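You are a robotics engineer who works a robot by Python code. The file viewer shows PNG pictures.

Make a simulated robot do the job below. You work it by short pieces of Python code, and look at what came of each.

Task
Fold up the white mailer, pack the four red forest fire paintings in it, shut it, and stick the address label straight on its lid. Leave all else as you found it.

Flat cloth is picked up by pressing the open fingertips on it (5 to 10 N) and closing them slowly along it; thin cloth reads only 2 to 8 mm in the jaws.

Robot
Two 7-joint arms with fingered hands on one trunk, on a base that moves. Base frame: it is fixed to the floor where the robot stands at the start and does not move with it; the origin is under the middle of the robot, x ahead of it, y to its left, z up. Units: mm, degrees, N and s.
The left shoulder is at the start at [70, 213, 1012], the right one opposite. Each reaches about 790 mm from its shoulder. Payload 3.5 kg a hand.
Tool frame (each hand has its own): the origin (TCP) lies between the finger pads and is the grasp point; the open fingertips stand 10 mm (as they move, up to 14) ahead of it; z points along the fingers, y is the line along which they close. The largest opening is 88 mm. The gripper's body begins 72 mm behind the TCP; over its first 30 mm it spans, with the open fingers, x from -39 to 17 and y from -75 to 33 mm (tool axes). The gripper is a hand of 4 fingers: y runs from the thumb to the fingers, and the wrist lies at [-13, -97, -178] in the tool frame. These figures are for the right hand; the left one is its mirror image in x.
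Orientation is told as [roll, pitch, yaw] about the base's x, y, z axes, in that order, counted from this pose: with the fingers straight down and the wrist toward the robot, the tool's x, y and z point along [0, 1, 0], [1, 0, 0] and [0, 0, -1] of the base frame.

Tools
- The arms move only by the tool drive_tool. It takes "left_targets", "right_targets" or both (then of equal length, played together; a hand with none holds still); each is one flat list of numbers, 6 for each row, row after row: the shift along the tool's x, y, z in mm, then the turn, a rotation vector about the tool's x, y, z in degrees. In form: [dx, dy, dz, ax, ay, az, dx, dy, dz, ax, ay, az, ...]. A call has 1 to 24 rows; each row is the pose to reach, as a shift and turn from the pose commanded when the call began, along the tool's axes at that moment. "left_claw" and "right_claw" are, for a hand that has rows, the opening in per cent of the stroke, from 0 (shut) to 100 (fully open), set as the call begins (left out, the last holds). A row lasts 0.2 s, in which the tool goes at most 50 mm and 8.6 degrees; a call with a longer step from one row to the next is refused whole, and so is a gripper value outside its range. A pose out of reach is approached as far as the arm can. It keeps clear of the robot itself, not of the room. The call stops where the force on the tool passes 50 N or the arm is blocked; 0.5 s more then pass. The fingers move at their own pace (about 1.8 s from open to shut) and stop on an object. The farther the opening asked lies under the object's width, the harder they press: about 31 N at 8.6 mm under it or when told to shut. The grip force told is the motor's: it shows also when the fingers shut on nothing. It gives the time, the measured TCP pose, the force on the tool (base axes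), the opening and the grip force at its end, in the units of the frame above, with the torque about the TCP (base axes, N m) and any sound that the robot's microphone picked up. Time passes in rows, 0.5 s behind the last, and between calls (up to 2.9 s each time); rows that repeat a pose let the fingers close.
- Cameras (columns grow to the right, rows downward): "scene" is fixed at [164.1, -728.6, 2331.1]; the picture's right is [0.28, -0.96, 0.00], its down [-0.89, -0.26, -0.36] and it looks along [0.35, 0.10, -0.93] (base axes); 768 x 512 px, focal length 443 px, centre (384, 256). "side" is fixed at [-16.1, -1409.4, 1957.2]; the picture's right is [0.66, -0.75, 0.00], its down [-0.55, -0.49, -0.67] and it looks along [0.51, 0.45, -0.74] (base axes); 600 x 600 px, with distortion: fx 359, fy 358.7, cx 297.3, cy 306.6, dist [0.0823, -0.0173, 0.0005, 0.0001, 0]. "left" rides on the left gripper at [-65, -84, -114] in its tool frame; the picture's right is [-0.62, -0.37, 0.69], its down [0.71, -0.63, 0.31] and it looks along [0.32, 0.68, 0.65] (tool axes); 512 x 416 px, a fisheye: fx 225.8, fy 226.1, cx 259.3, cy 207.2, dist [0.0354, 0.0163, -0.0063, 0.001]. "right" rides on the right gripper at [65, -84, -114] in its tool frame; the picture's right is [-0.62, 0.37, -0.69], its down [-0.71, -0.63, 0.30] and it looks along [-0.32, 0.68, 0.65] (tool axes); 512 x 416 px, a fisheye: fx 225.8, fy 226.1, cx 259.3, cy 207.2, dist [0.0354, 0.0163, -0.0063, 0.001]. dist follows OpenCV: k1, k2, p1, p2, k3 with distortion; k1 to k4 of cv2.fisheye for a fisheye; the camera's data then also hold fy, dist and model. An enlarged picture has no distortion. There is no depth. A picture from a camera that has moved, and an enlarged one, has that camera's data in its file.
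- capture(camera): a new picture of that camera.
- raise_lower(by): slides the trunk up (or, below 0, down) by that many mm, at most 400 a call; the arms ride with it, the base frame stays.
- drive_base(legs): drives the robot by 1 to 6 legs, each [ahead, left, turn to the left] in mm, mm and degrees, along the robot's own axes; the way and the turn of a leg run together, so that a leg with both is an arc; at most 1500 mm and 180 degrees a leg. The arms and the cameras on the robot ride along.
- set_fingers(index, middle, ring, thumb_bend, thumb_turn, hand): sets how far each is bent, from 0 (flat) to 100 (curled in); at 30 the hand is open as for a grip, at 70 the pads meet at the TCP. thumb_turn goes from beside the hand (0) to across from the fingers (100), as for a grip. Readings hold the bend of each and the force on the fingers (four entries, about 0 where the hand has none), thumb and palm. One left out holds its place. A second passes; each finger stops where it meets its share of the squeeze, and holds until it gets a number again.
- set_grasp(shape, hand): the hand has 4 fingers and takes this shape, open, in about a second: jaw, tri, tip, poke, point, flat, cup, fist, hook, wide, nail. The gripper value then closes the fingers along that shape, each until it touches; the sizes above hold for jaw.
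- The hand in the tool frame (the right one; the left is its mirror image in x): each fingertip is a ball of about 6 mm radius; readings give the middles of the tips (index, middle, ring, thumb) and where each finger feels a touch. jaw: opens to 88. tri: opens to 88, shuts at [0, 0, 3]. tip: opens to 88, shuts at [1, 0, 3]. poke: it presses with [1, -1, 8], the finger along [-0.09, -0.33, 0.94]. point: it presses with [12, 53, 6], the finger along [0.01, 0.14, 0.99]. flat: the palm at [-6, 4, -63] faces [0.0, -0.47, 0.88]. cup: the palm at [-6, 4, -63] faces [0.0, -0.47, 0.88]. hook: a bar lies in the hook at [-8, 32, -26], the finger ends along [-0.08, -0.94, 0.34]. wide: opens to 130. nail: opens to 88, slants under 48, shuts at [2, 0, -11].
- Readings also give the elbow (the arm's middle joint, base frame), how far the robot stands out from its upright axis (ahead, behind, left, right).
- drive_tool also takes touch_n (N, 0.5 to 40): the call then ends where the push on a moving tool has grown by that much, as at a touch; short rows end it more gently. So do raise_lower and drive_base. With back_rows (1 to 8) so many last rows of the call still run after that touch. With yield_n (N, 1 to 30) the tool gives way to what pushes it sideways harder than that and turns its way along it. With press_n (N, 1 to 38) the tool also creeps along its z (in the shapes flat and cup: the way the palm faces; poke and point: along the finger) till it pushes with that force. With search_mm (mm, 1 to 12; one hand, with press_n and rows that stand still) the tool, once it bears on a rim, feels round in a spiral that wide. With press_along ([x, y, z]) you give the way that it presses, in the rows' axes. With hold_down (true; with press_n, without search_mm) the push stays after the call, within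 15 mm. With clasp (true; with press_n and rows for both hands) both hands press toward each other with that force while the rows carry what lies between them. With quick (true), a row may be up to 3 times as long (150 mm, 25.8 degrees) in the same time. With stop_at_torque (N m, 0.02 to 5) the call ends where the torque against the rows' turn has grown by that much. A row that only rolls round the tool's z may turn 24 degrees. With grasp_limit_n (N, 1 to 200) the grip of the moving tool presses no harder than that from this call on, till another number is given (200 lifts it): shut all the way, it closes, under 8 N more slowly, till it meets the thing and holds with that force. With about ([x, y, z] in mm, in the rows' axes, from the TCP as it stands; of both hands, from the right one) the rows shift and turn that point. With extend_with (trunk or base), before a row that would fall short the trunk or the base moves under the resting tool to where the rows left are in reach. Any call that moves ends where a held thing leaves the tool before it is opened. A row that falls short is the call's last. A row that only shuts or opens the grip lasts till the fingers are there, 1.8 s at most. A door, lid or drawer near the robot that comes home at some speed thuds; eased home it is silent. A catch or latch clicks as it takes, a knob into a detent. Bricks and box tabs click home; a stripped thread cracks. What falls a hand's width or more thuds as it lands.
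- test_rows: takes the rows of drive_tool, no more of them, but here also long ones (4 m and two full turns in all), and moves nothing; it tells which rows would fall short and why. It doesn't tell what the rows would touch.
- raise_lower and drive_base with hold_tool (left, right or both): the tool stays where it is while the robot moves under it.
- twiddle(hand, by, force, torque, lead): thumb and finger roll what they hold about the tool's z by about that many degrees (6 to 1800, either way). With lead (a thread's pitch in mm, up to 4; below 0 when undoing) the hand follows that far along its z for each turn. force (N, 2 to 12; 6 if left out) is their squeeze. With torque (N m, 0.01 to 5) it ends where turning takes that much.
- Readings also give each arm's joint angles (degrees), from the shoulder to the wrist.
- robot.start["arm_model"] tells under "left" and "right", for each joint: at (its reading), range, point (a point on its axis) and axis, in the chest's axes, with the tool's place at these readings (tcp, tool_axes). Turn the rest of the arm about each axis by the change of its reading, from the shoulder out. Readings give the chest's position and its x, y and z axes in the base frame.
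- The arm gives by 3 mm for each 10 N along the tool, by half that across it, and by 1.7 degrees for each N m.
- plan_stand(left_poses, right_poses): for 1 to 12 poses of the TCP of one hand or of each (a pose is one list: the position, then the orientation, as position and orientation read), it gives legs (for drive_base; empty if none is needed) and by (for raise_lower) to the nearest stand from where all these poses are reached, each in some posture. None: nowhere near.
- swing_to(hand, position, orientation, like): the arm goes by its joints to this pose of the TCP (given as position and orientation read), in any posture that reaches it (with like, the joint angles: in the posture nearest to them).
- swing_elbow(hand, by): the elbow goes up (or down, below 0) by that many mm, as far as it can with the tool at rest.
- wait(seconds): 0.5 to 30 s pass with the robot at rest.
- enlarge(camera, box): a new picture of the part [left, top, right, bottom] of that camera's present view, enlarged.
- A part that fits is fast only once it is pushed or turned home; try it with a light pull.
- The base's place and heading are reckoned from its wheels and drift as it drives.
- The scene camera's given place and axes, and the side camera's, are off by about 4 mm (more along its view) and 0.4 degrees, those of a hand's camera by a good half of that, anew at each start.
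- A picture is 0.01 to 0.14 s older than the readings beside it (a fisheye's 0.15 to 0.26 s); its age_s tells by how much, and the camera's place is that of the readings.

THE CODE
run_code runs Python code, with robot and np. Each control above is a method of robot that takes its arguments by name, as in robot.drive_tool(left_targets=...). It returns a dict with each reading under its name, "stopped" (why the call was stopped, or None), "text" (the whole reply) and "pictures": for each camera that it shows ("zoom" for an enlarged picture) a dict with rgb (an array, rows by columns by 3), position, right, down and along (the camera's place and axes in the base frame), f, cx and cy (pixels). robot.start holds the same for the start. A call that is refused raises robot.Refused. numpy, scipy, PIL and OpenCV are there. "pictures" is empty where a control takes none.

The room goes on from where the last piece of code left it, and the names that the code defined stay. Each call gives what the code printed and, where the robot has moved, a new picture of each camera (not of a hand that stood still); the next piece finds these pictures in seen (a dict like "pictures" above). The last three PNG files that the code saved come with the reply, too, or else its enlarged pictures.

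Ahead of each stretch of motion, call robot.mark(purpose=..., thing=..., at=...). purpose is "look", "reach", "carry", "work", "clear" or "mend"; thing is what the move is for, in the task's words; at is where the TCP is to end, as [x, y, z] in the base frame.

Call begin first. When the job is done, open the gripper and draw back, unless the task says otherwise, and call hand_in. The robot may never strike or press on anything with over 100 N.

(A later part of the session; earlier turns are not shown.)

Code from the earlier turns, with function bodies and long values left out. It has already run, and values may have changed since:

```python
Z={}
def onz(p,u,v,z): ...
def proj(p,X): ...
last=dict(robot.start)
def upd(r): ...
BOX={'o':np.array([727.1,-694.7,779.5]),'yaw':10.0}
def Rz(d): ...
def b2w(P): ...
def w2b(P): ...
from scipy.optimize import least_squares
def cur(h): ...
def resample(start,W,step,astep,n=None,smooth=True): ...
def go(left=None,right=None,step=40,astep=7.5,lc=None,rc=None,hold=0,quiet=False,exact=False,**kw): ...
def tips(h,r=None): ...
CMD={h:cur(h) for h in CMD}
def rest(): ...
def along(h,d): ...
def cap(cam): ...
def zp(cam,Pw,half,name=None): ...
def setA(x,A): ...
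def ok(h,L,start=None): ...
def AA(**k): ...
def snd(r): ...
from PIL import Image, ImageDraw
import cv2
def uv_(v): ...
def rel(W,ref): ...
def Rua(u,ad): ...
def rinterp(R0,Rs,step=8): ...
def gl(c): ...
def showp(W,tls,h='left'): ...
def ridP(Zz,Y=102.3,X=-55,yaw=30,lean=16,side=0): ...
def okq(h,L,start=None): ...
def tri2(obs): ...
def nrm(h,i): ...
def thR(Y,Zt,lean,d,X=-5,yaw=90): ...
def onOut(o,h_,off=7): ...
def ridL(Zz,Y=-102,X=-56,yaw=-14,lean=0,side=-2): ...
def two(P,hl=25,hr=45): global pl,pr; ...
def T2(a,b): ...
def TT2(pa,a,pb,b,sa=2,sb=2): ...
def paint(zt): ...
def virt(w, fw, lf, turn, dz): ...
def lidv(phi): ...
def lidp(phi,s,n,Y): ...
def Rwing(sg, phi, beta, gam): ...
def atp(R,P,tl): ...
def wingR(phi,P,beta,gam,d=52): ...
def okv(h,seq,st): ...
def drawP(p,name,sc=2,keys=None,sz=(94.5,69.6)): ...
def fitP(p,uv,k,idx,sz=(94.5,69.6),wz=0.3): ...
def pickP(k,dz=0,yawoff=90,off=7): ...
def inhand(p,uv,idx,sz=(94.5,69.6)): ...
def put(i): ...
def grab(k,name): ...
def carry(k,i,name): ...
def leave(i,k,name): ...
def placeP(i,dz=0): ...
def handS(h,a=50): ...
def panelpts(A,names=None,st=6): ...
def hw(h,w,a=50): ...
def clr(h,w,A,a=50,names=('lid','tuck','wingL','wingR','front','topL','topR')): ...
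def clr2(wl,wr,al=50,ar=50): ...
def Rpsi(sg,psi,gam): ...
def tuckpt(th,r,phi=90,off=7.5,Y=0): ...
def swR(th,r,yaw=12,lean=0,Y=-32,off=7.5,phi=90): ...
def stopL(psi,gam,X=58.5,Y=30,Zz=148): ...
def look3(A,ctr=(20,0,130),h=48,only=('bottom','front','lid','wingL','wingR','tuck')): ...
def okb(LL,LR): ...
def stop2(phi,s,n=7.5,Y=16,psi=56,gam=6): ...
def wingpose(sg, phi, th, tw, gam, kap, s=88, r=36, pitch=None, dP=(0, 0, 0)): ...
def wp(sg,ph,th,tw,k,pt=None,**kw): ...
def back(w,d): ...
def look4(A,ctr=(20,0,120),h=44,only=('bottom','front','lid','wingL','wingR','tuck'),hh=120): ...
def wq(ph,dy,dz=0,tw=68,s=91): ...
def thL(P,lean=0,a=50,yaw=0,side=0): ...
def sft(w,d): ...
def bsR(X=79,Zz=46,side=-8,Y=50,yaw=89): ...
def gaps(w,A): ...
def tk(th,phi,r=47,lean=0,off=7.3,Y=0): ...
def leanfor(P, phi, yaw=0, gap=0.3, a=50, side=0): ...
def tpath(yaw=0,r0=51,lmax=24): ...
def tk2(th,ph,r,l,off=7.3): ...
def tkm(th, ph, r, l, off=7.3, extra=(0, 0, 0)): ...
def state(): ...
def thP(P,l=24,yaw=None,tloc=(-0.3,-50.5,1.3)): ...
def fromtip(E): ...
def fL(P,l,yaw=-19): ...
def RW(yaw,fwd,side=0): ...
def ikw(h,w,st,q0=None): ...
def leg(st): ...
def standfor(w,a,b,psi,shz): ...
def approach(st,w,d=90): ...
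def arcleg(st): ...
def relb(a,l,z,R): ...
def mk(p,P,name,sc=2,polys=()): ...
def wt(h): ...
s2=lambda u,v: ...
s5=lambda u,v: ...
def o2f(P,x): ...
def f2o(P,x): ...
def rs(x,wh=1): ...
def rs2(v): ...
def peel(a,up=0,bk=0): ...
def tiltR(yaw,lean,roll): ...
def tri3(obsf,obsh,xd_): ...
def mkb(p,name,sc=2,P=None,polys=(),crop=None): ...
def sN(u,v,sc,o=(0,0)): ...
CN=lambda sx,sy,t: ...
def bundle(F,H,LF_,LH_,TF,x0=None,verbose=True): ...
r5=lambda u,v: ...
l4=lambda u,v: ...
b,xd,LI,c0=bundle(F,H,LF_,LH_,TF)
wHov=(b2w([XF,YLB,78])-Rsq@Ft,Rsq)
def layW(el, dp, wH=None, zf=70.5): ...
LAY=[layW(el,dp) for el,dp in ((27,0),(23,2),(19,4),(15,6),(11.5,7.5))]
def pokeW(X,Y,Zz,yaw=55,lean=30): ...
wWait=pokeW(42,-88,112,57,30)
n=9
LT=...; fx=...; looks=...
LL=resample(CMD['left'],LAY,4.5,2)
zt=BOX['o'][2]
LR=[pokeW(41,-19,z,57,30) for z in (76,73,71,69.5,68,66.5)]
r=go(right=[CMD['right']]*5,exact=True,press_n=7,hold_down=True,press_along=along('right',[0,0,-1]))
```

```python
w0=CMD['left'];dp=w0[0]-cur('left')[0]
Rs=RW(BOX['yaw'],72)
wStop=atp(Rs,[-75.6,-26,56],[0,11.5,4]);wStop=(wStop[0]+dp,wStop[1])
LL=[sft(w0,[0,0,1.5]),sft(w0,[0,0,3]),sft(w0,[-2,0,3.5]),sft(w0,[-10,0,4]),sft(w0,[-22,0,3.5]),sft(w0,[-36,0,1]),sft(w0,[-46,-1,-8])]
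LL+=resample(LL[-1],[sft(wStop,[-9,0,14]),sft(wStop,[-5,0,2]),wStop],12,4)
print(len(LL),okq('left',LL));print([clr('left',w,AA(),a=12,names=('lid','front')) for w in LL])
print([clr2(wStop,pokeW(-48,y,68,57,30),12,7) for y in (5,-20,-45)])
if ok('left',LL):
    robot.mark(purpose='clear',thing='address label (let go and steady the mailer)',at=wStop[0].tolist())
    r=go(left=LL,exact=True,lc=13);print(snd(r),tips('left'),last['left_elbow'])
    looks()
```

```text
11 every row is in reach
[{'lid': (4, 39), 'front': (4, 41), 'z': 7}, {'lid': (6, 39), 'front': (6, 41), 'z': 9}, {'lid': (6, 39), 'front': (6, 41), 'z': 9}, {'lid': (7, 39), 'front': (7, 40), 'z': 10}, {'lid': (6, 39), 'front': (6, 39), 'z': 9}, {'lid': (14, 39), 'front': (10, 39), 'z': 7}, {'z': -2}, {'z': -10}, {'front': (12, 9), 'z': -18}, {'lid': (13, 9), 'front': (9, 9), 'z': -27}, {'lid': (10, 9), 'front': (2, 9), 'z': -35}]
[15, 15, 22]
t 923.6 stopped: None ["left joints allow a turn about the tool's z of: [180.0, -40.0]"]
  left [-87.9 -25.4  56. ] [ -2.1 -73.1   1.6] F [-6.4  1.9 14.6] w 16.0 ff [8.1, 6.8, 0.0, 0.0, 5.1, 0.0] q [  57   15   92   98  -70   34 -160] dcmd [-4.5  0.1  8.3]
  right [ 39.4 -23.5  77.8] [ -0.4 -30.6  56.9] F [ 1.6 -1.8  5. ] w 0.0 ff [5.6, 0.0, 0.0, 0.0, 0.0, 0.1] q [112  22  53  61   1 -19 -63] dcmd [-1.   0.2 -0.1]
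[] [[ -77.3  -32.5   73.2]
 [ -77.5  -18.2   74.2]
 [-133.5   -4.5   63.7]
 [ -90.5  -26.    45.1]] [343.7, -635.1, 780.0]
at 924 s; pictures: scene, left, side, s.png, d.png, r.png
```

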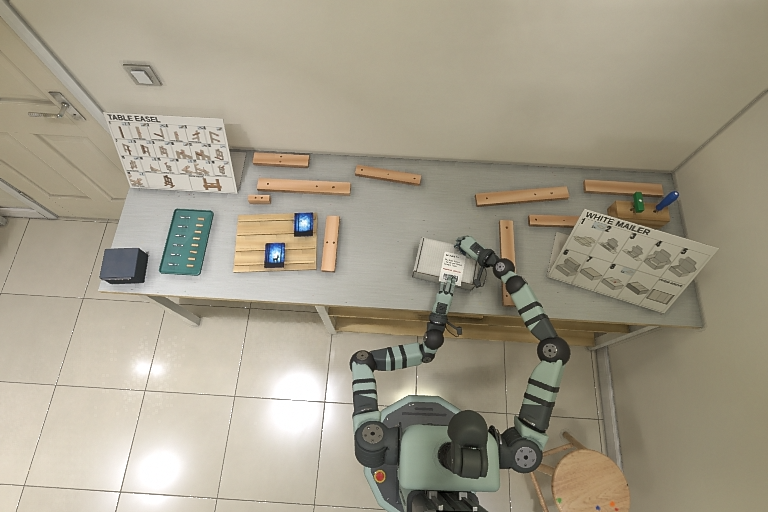

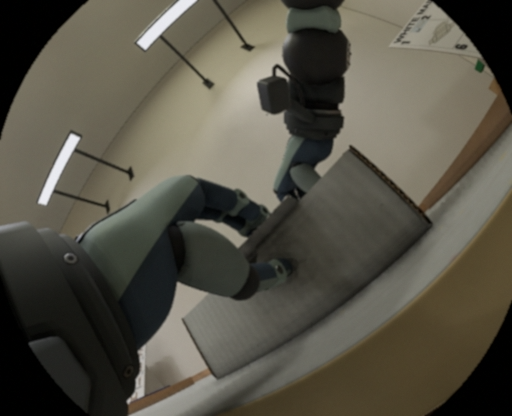

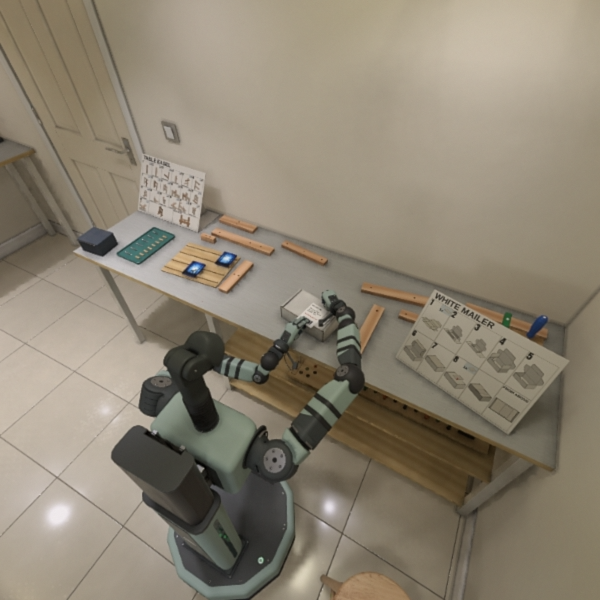

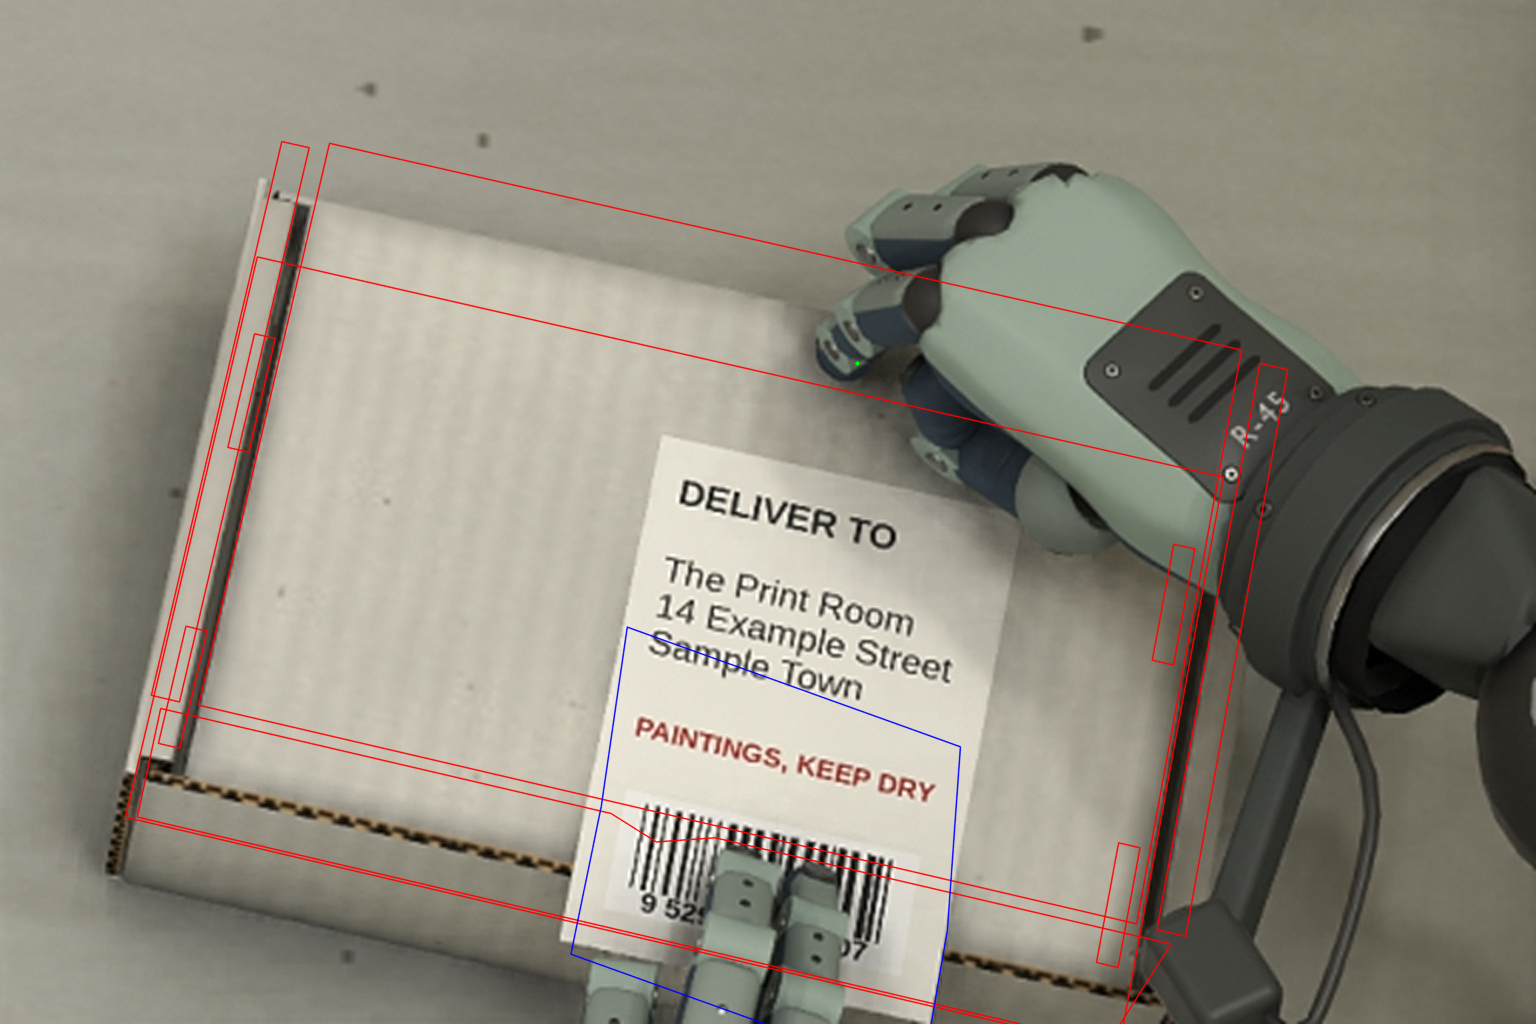

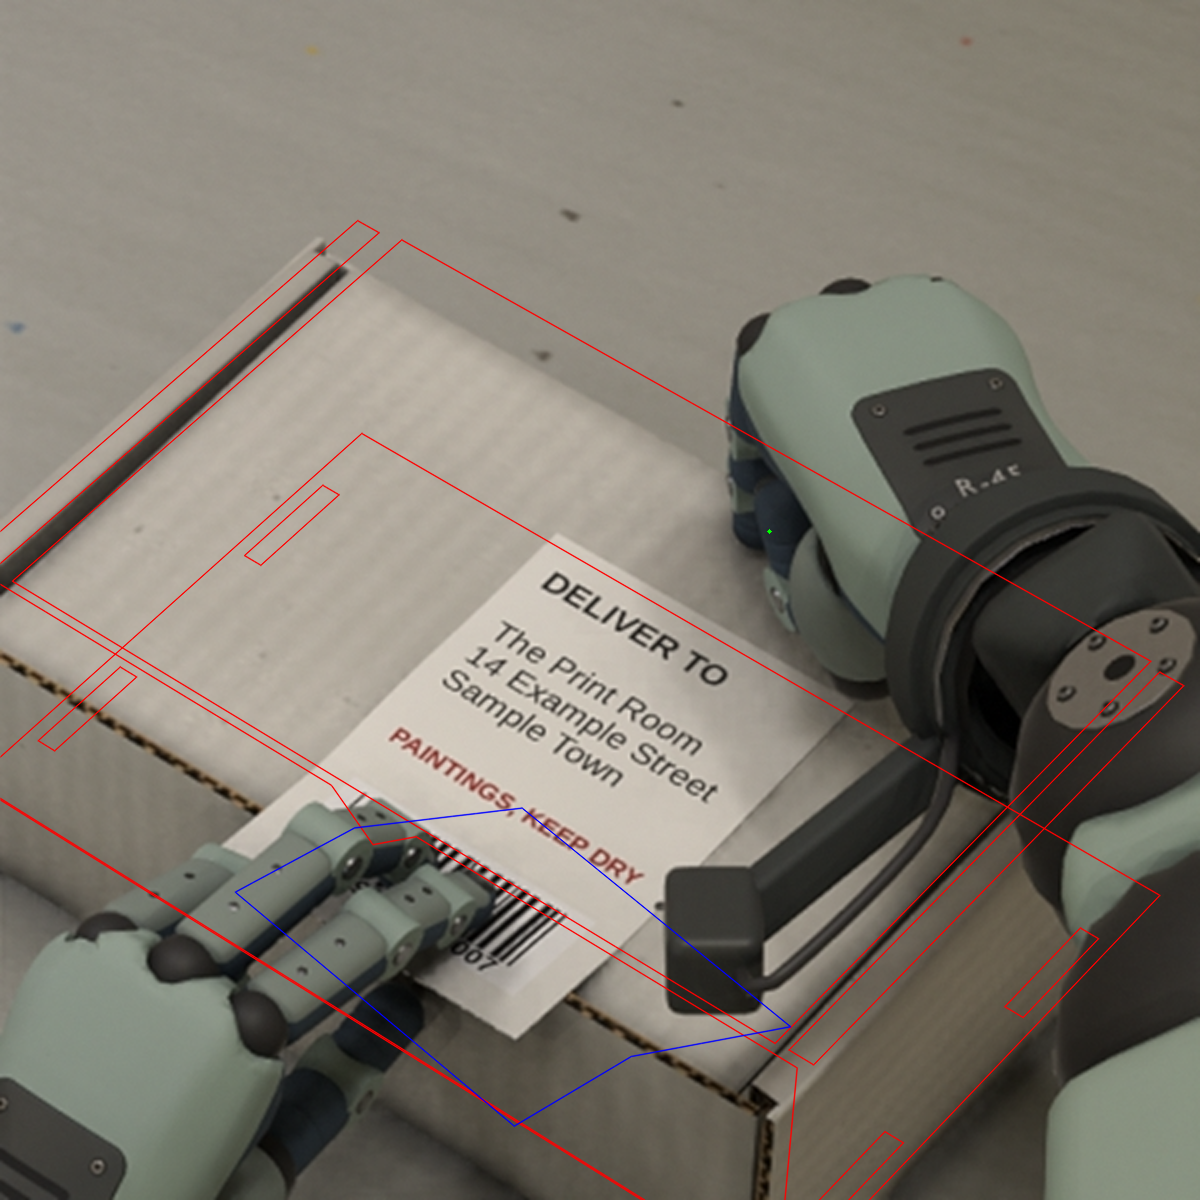

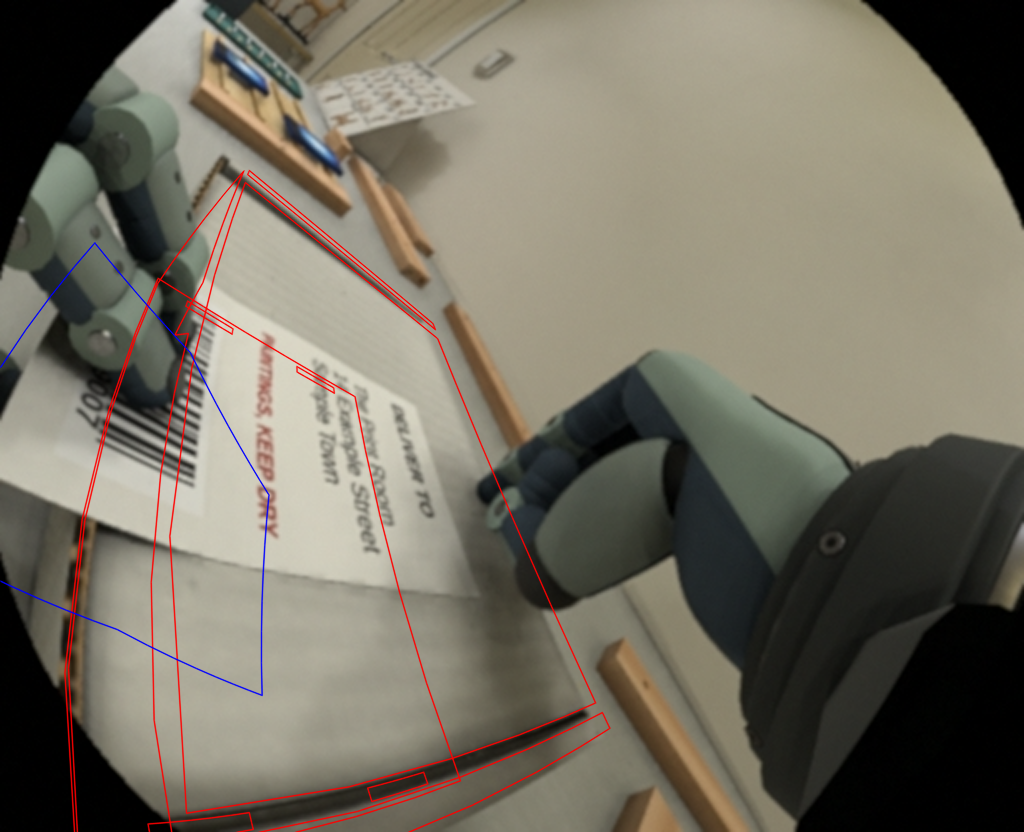

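```python
print(r['text'])
Image.fromarray(cv2.resize(Z['l']['rgb'].astype(np.uint8)[160:320,190:360],None,fx=6,fy=6,interpolation=cv2.INTER_CUBIC)).save('c.png')
Z['s']=fx(zp('scene',o2f(b2w((-30,-10,70)),xd),32));mkb(Z['s'],'s.png',2,wt('left'))
```

```text
clock: 923.6
left_position: [685.8, -852.3, 855.8]
left_orientation: [-2.1, -73.1, 3.7]
left_contact_force: [-6.5, 1.7, 14.6]
left_torque: [-0.03, -0.13, 0.0]
left_width: 16.0
left_gripper_force: 12.1
left_shape: tri
left_bend: [56.0, 56.0, 95.0, 63.0, 100.0]
left_finger forces: [8.1, 6.8, 0.0, 0.0, 5.1, 0.0]
left_fingertips: [[-7.2, 19.5, 5.2], [7.1, 20.5, 4.6], [20.5, -5.7, -46.1], [-0.5, -11.2, 0.7]]
left_touch: [[-8.4, 15.8, 4.4], [7.4, 16.9, 6.1], -, [-3.1, -15.0, 9.4]]
left_joint angles: [56.7, 14.6, 92.1, 98.5, -70.3, 33.9, -160.0]
left_elbow: [343.7, -635.1, 780.0]
right_position: [812.9, -845.8, 877.6]
right_orientation: [-0.4, -30.6, 59.0]
right_contact_force: [1.7, -1.7, 5.0]
right_still pressing with: 7
right_torque: [0.08, -0.06, -0.03]
right_width: 0.0
right_gripper_force: 0.1
right_shape: poke
right_bend: [70.0, 93.0, 95.0, 100.0, 100.0]
right_finger forces: [5.6, 0.0, 0.0, 0.0, 0.0, 0.1]
right_fingertips: [[0.8, 3.0, 3.5], [-7.4, -3.9, -39.6], [-20.5, -6.4, -46.0], [5.4, -2.0, -33.2]]
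right_touch: [[3.9, 6.2, 9.8], -, -, -]
right_joint angles: [112.1, 22.3, 53.1, 60.8, 0.6, -18.9, -63.4]
right_elbow: [501.1, -1175.8, 1029.0]
left joints allow a turn about the tool's z of: [180.0, -40.0]
trunk travel left (down, up): [-503.0, 337.0]
robot x, y, heading: [102.4, -961.2, 13.7]
stands out: [751.0, 265.0, 312.0, 381.0]
chest position: [101.4, -962.6, 939.9]
chest axes: [[0.9715, 0.237, 0.0005], [-0.237, 0.9715, 0.0002], [-0.0004, -0.0003, 1.0]]
at 924 s; pictures: c.png, s.png
```

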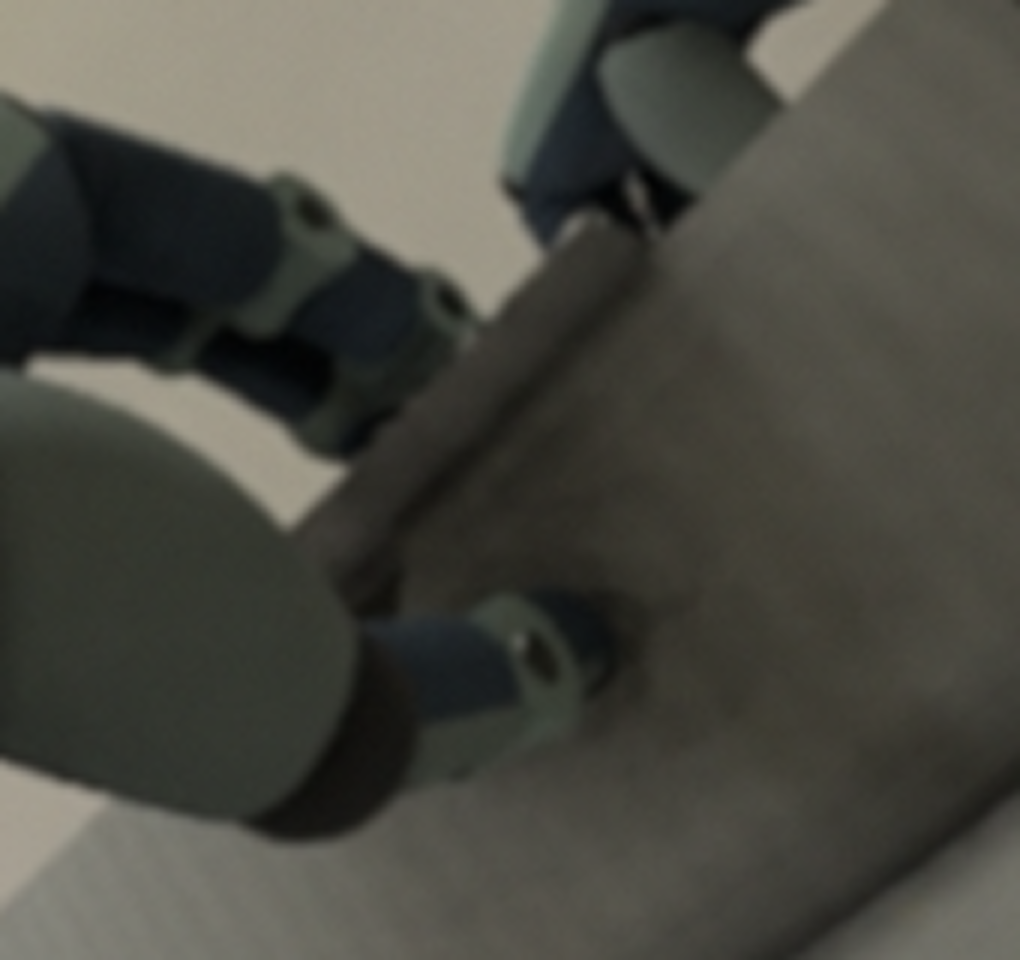

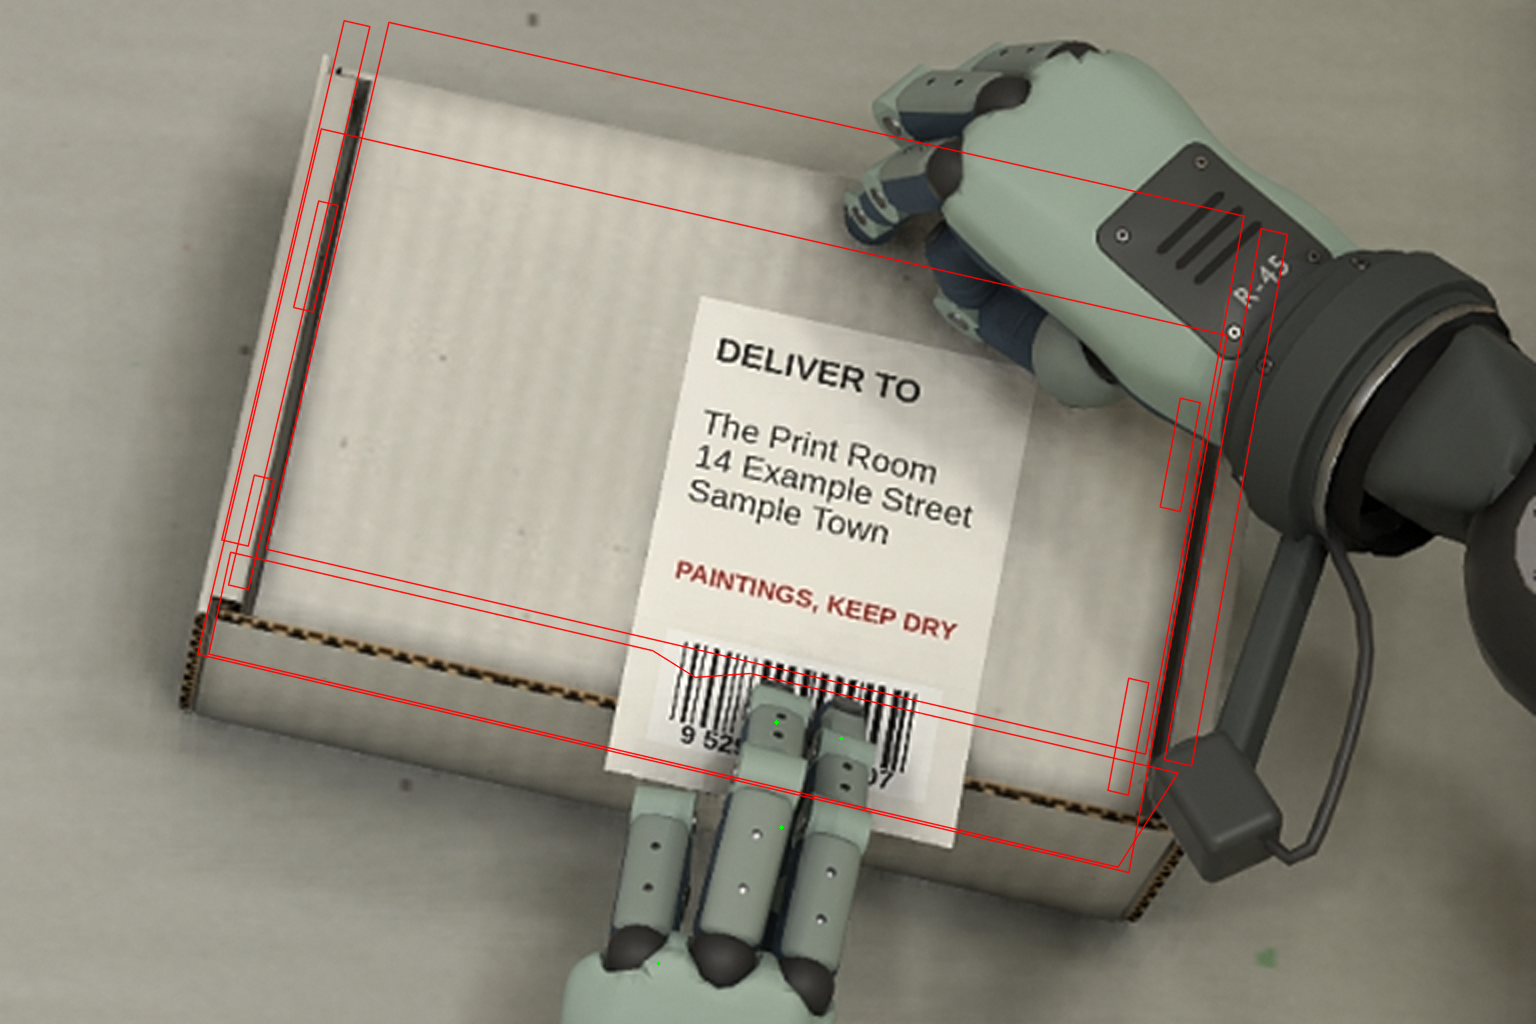

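```python
def fitbox2(obs):
    def f(v):
        return np.concatenate([(proj(p,(P*[0.987,1.008,1])@Rz(v[2]).T+[v[0],v[1],BOX['o'][2]])[0]-uv)*np.linalg.norm(BOX['o']-p['position'])/p['f'] for p,uv,P in obs])
    s=least_squares(f,np.r_[BOX['o'][:2],BOX['yaw']]);print(s.x.round(1),s.fun.round(1));return s.x
S_=Z['s'];D_=Z['d']
b=fitbox2([(S_,s2(325,53),CN(1,1,1)),(S_,s2(197,611),CN(-1,1,1)),(S_,s2(180,708),CN(-1,1,0)),(S_,s2(1133,921),CN(-1,-1,0)),(D_,s2(320,237),CN(1,1,1)),(D_,s2(772,1120),CN(-1,-1,1))])
setA(b,AA())
for k,uv,z in (('TL',(700,296),70),('BL',(604,769),70),('BR',(952,848),70)): print(k,w2b(onz(S_,*s2(*uv),zt+z)).round(1))
print(tips('left').round(1),tips('right')[0].round(1),w2b(CMD['left'][0]))
```

```text
[ 759.9 -824.4    2.4] [ 0.1  0.9  0.7 -1.3 -0.4  0.5 -1.   1.6 -0.2  0.   1.3 -1.4]
TL [31.  16.8 70. ]
BL [-82.4  16.6  70. ]
BR [-82.3 -59.8  70. ]
[[ -64.7  -31.8   73.2]
 [ -64.7  -17.5   74.2]
 [-120.7   -3.5   63.7]
 [ -77.8  -25.3   45.1]] [ 53.8 -19.5  76.3] [-70.7 -24.8  47.7]
at 924 s; pictures: none, as the robot has not moved
```

```python
Rn=RW(BOX['yaw'],80)
wRe=(b2w([-77.3,-21.5,72.3]),Rn)
w0=CMD['left'];pa_=cur('left')[0]
LL=[(w0[0]*0.5+pa_*0.5,w0[1]),(pa_+[0,0,1],w0[1]),(pa_+Rz(BOX['yaw'])@[-1,0,6],w0[1])]
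LL+=resample(LL[-1],[sft(wRe,[-1.5,0,0])],5,3)
print(len(LL),okq('left',LL))
if ok('left',LL+[sft(wRe,[30,0,45])]):
    robot.mark(purpose='mend',thing='address label (slid 27 mm: pinch it again)',at=wRe[0].tolist())
    r=go(left=LL,exact=True,lc=30,hold=2);print(snd(r),tips('left').round(1),last['left_fingertips'])
    Z['s']=fx(zp('scene',o2f(b2w((-20,-10,70)),xd),32));mkb(Z['s'],'s.png',2,wt('left'))
    Z['d']=fx(zp('side',o2f(b2w((-30,-10,70)),xd),24));mkb(Z['d'],'d.png',2,wt('left'))
    Z['l']=cap('left');mkb(Z['l'],'c.png',5,wt('left'),crop=(180,130,400,330))
```

```text
6 every row is in reach
t 926.3 stopped: None ["left joints allow a turn about the tool's z of: [180.0, -50.0]"]
  left [-77.3 -21.2  71.7] [  0.5 -80.   -0.6] F [ 0.9 -1.7 -0.8] w 26.2 ff [0.0, 0.0, 0.1, 0.1, 0.0, 0.1] q [  56   14   91   97  -74   27 -161] dcmd [ 1.5  0.3 -0.6]
  right [ 54.8 -22.2  79.1] [ -0.3 -30.7  56.6] F [2.8 1.1 8.1] w 0.0 ff [8.2, 0.1, 0.0, 0.1, 0.0, 0.0] q [112  22  53  61   1 -19 -63] dcmd [1.8 1.6 1.2]
[] [[ -71.1  -28.2   89.7]
 [ -70.7  -13.8   89.5]
 [-124.3    0.1   74. ]
 [ -78.   -20.8   51.3]] [[-7.0, 18.8, 3.0], [7.4, 18.6, 3.4], [21.2, -6.0, -46.8], [0.3, -20.2, 2.8]]
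at 926 s; pictures: scene, left, side, s.png, d.png, c.png
```

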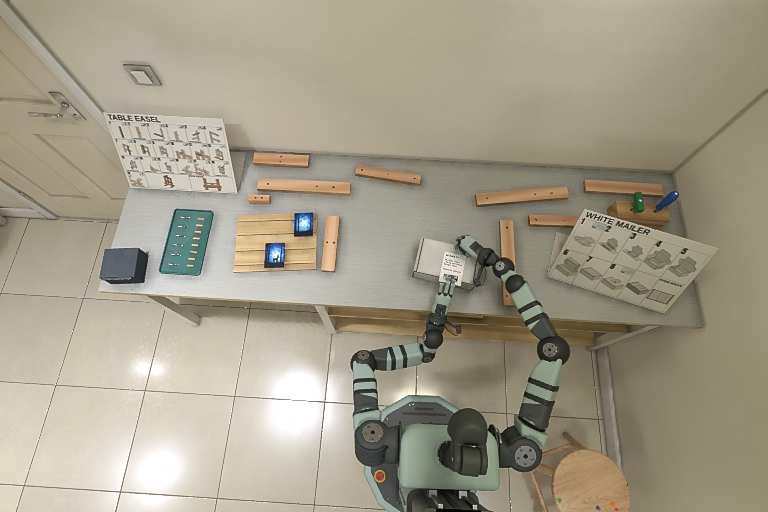

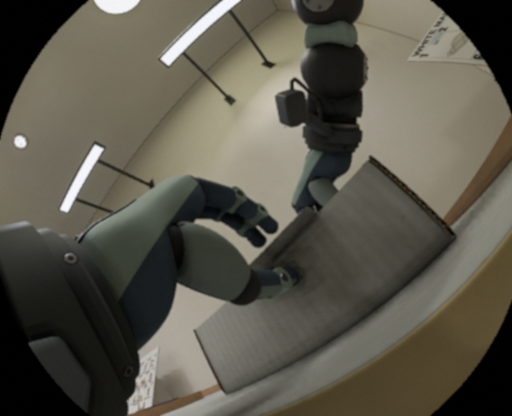

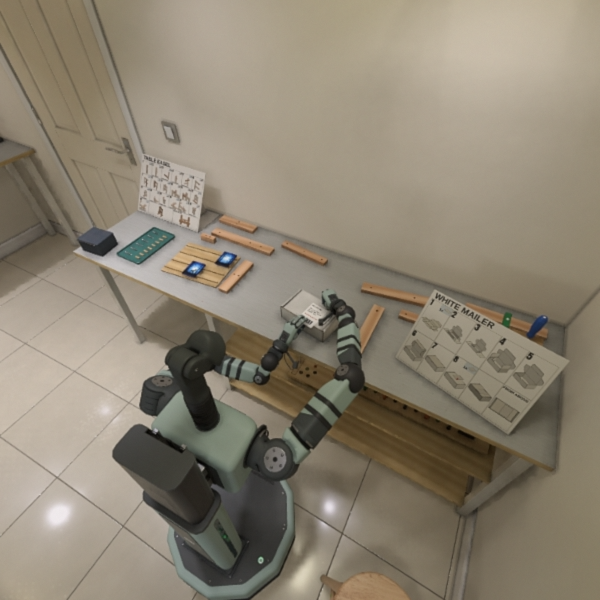

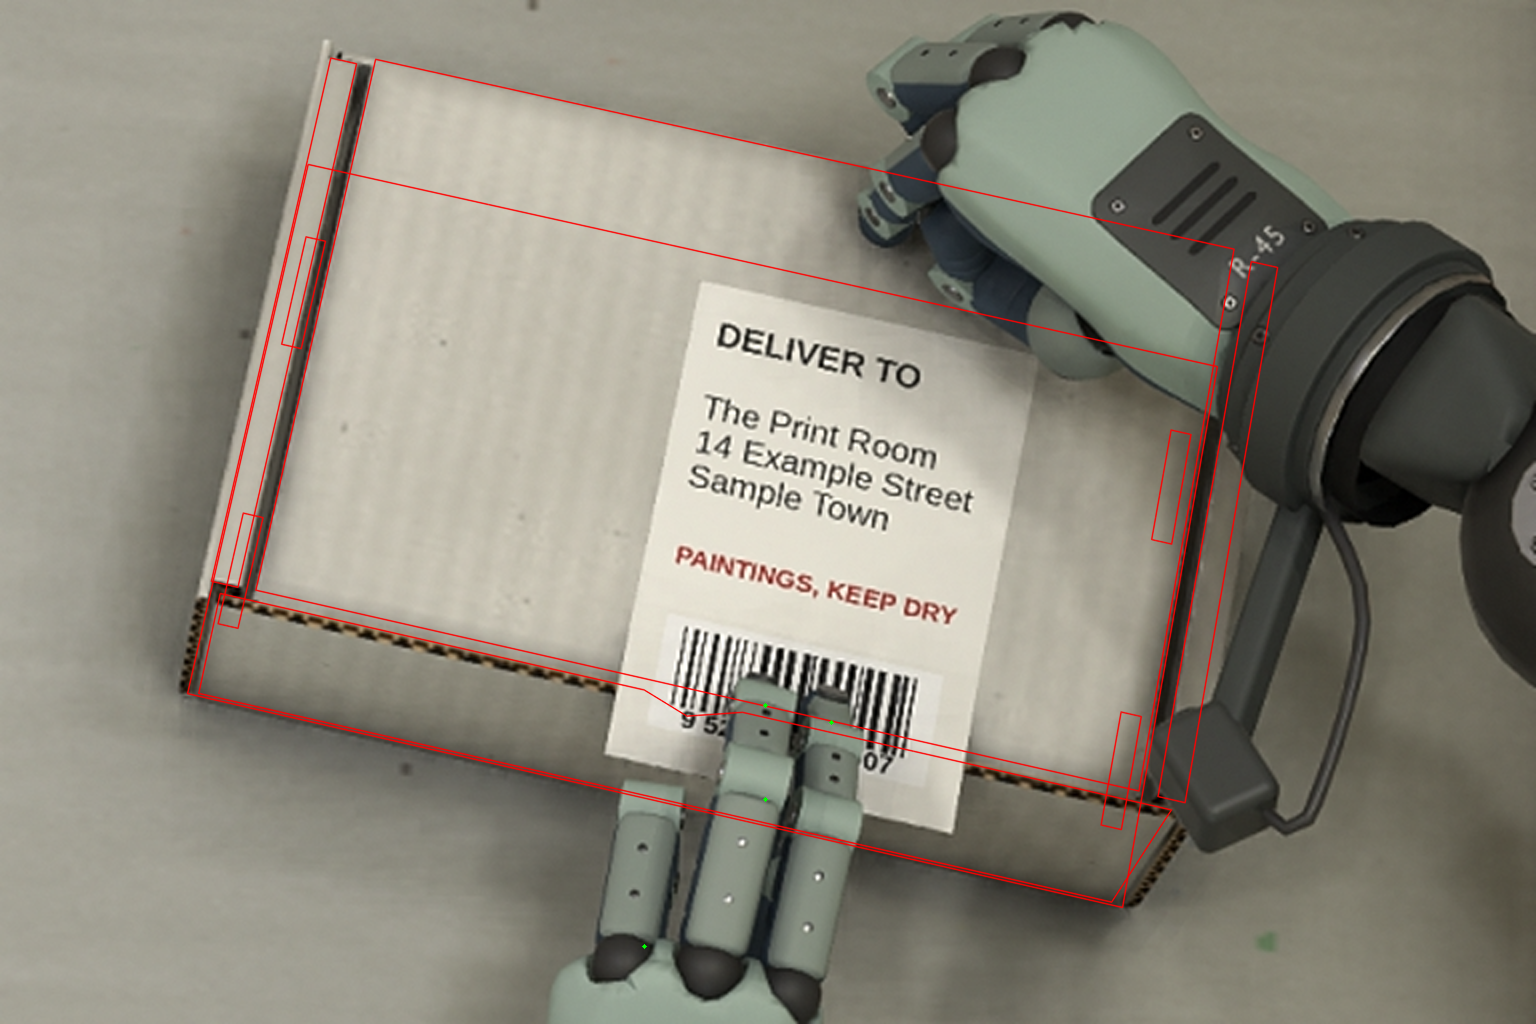

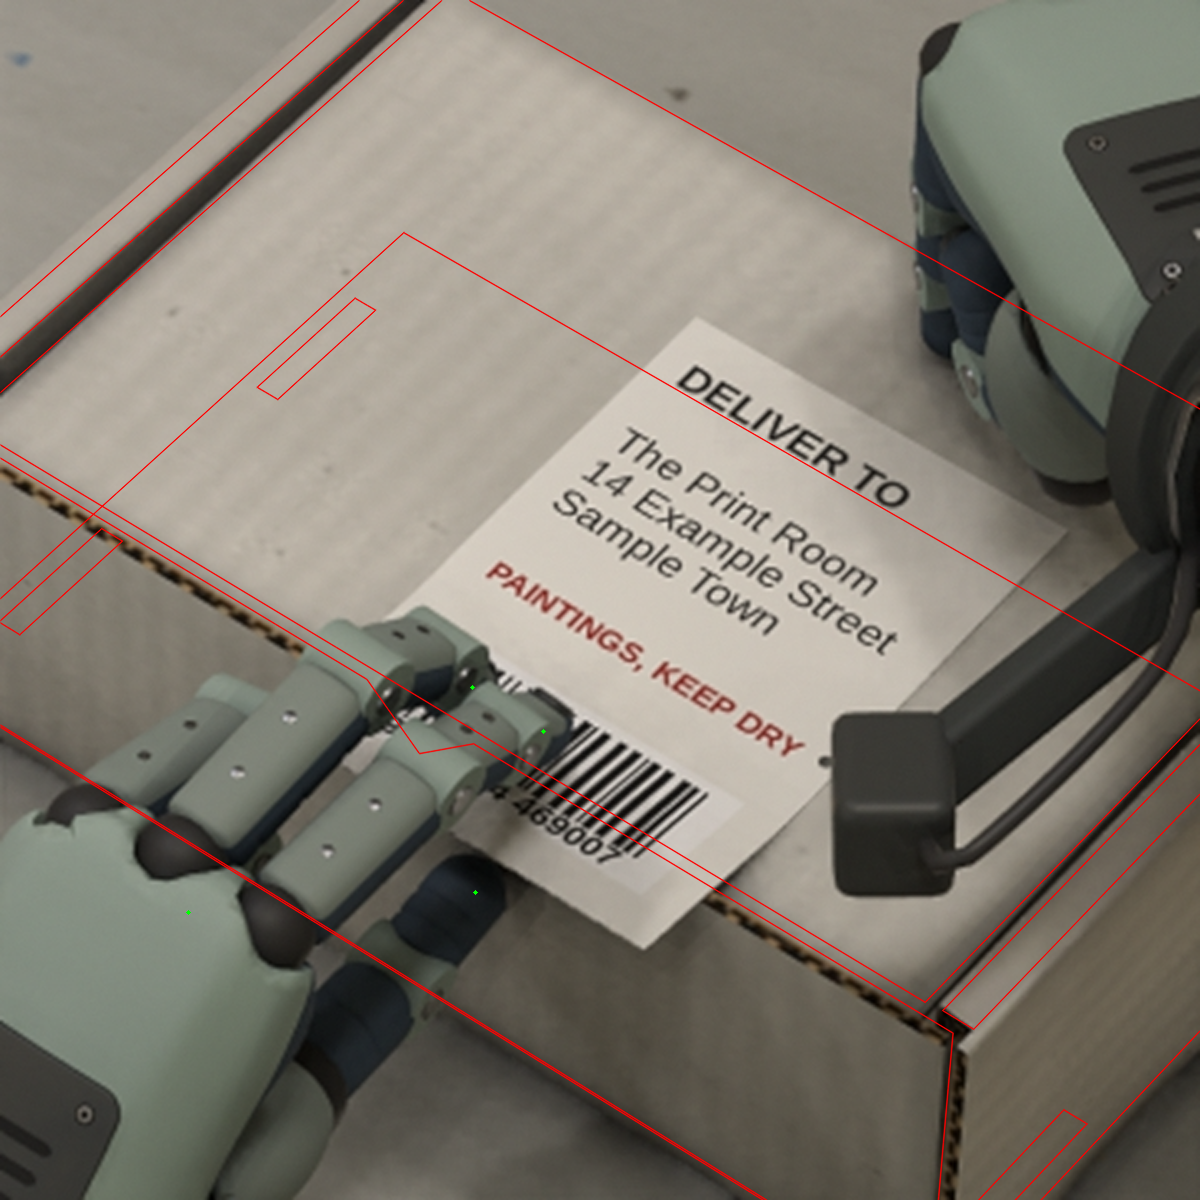

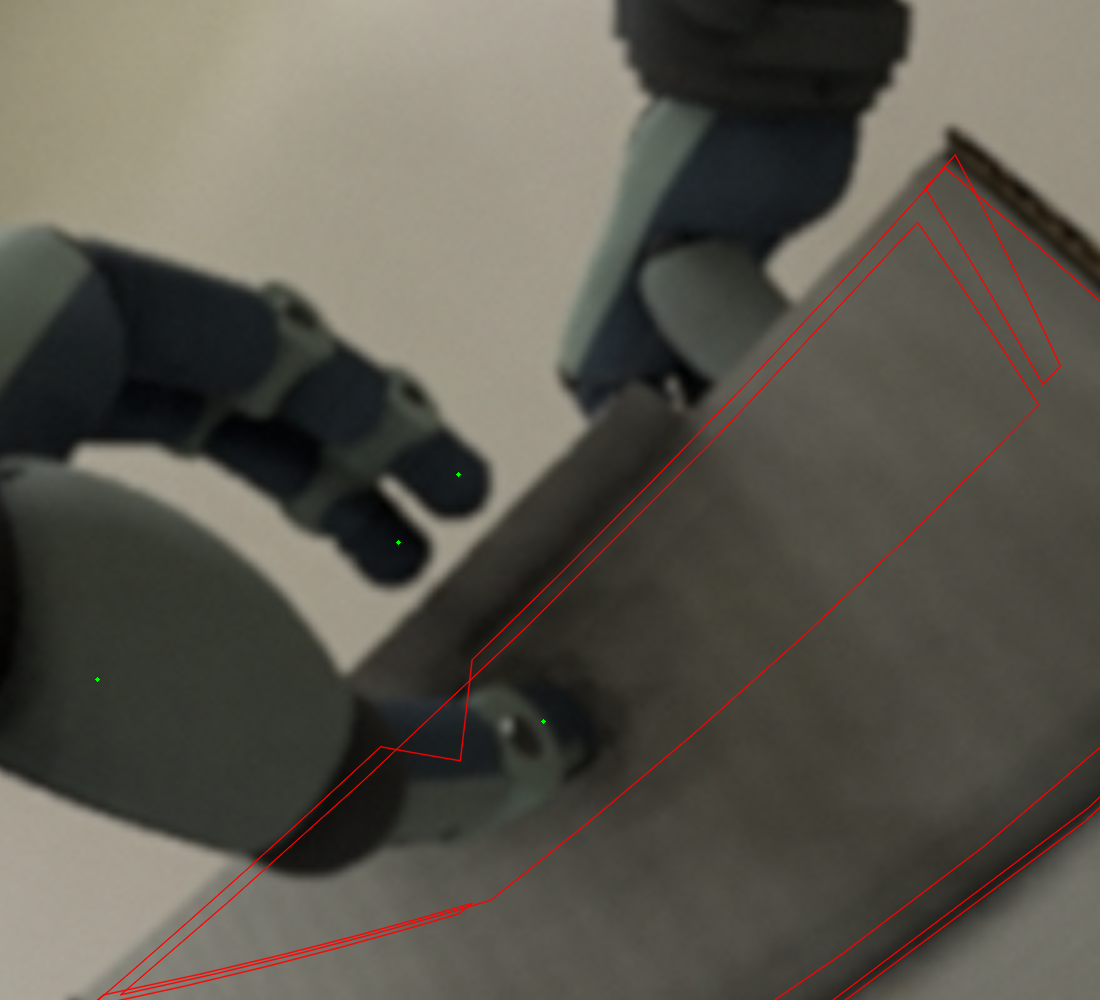

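```python
w0=CMD['left']
r=go(left=[sft(w0,[0.7,0,0])],exact=True,lc=0,grasp_limit_n=9);print(last['left_fingertips'],last['left_touch'])
if min(last['left_finger forces'][4],sum(last['left_finger forces'][:2]))>1.0:
    w0=CMD['left']
    LL=[sft(w0,d) for d in ([0,0,3],[0.3,0,7],[0.8,0,12],[1.6,0,17])]
    r=go(left=LL,exact=True,touch_n=5,hold=1);print(last['left_fingertips'],last['left_touch'],snd(r))
Z['s']=fx(zp('scene',o2f(b2w((-20,-10,70)),xd),32));mkb(Z['s'],'s.png',2,wt('left'))
Z['d']=fx(zp('side',o2f(b2w((-30,-10,70)),xd),24));mkb(Z['d'],'d.png',2,wt('left'))
Z['r']=cap('right');mkb(Z['r'],'r.png',2)
```

```text
t 928.2 stopped: None ["left joints allow a turn about the tool's z of: [180.0, -50.0]"]
  left [-76.7 -20.4  72.1] [  0.6 -80.   -0.7] F [-1.2 -0.5  1. ] w 0.0 ff [4.1, 3.7, 0.0, 0.0, 8.2, 0.1] q [  56   14   91   97  -74   27 -161] dcmd [ 1.4  1.1 -0.2]
  right [ 52.8 -23.6  78.6] [ -0.3 -30.6  56.6] F [1.7 1.2 6.9] w 0.0 ff [6.3, 0.0, 0.1, 0.1, 0.0, 0.1] q [113  22  53  61   1 -19 -63] dcmd [-0.3  0.2  0.7]
[[-6.5, 5.3, 3.1], [7.8, 6.1, 3.5], [20.4, -6.1, -48.5], [0.2, -5.0, 1.7]] [[-6.6, 1.0, 3.9], [9.1, 0.9, 3.8], None, [-1.7, -2.6, 5.3]]
t 929.7 stopped: None ["left joints allow a turn about the tool's z of: [180.0, -50.0]"]
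  left [-74.3 -22.   88. ] [  0.6 -80.   -0.6] F [1.3 0.1 0.6] w 0.0 ff [3.5, 3.8, 0.1, 0.1, 6.5, 0.0] q [  58   14   92   98  -73   29 -162] dcmd [ 2.2 -0.5 -1.3]
  right [ 53.2 -23.6  78.8] [ -0.2 -30.6  56.5] F [1.8 1.1 6.1] w 0.0 ff [6.6, 0.0, 0.0, 0.1, 0.0, 0.1] q [113  22  53  61   1 -19 -63] dcmd [0.1 0.2 0.9]
[[-6.9, 2.4, 3.3], [7.1, 3.4, 2.6], [20.6, -4.1, -54.6], [-0.6, -6.2, 2.7]] [[-7.4, -0.4, 3.0], [7.8, -1.3, 2.8], None, [0.2, -0.7, 2.1]] []
at 930 s; pictures: scene, left, side, s.png, d.png, r.png
```

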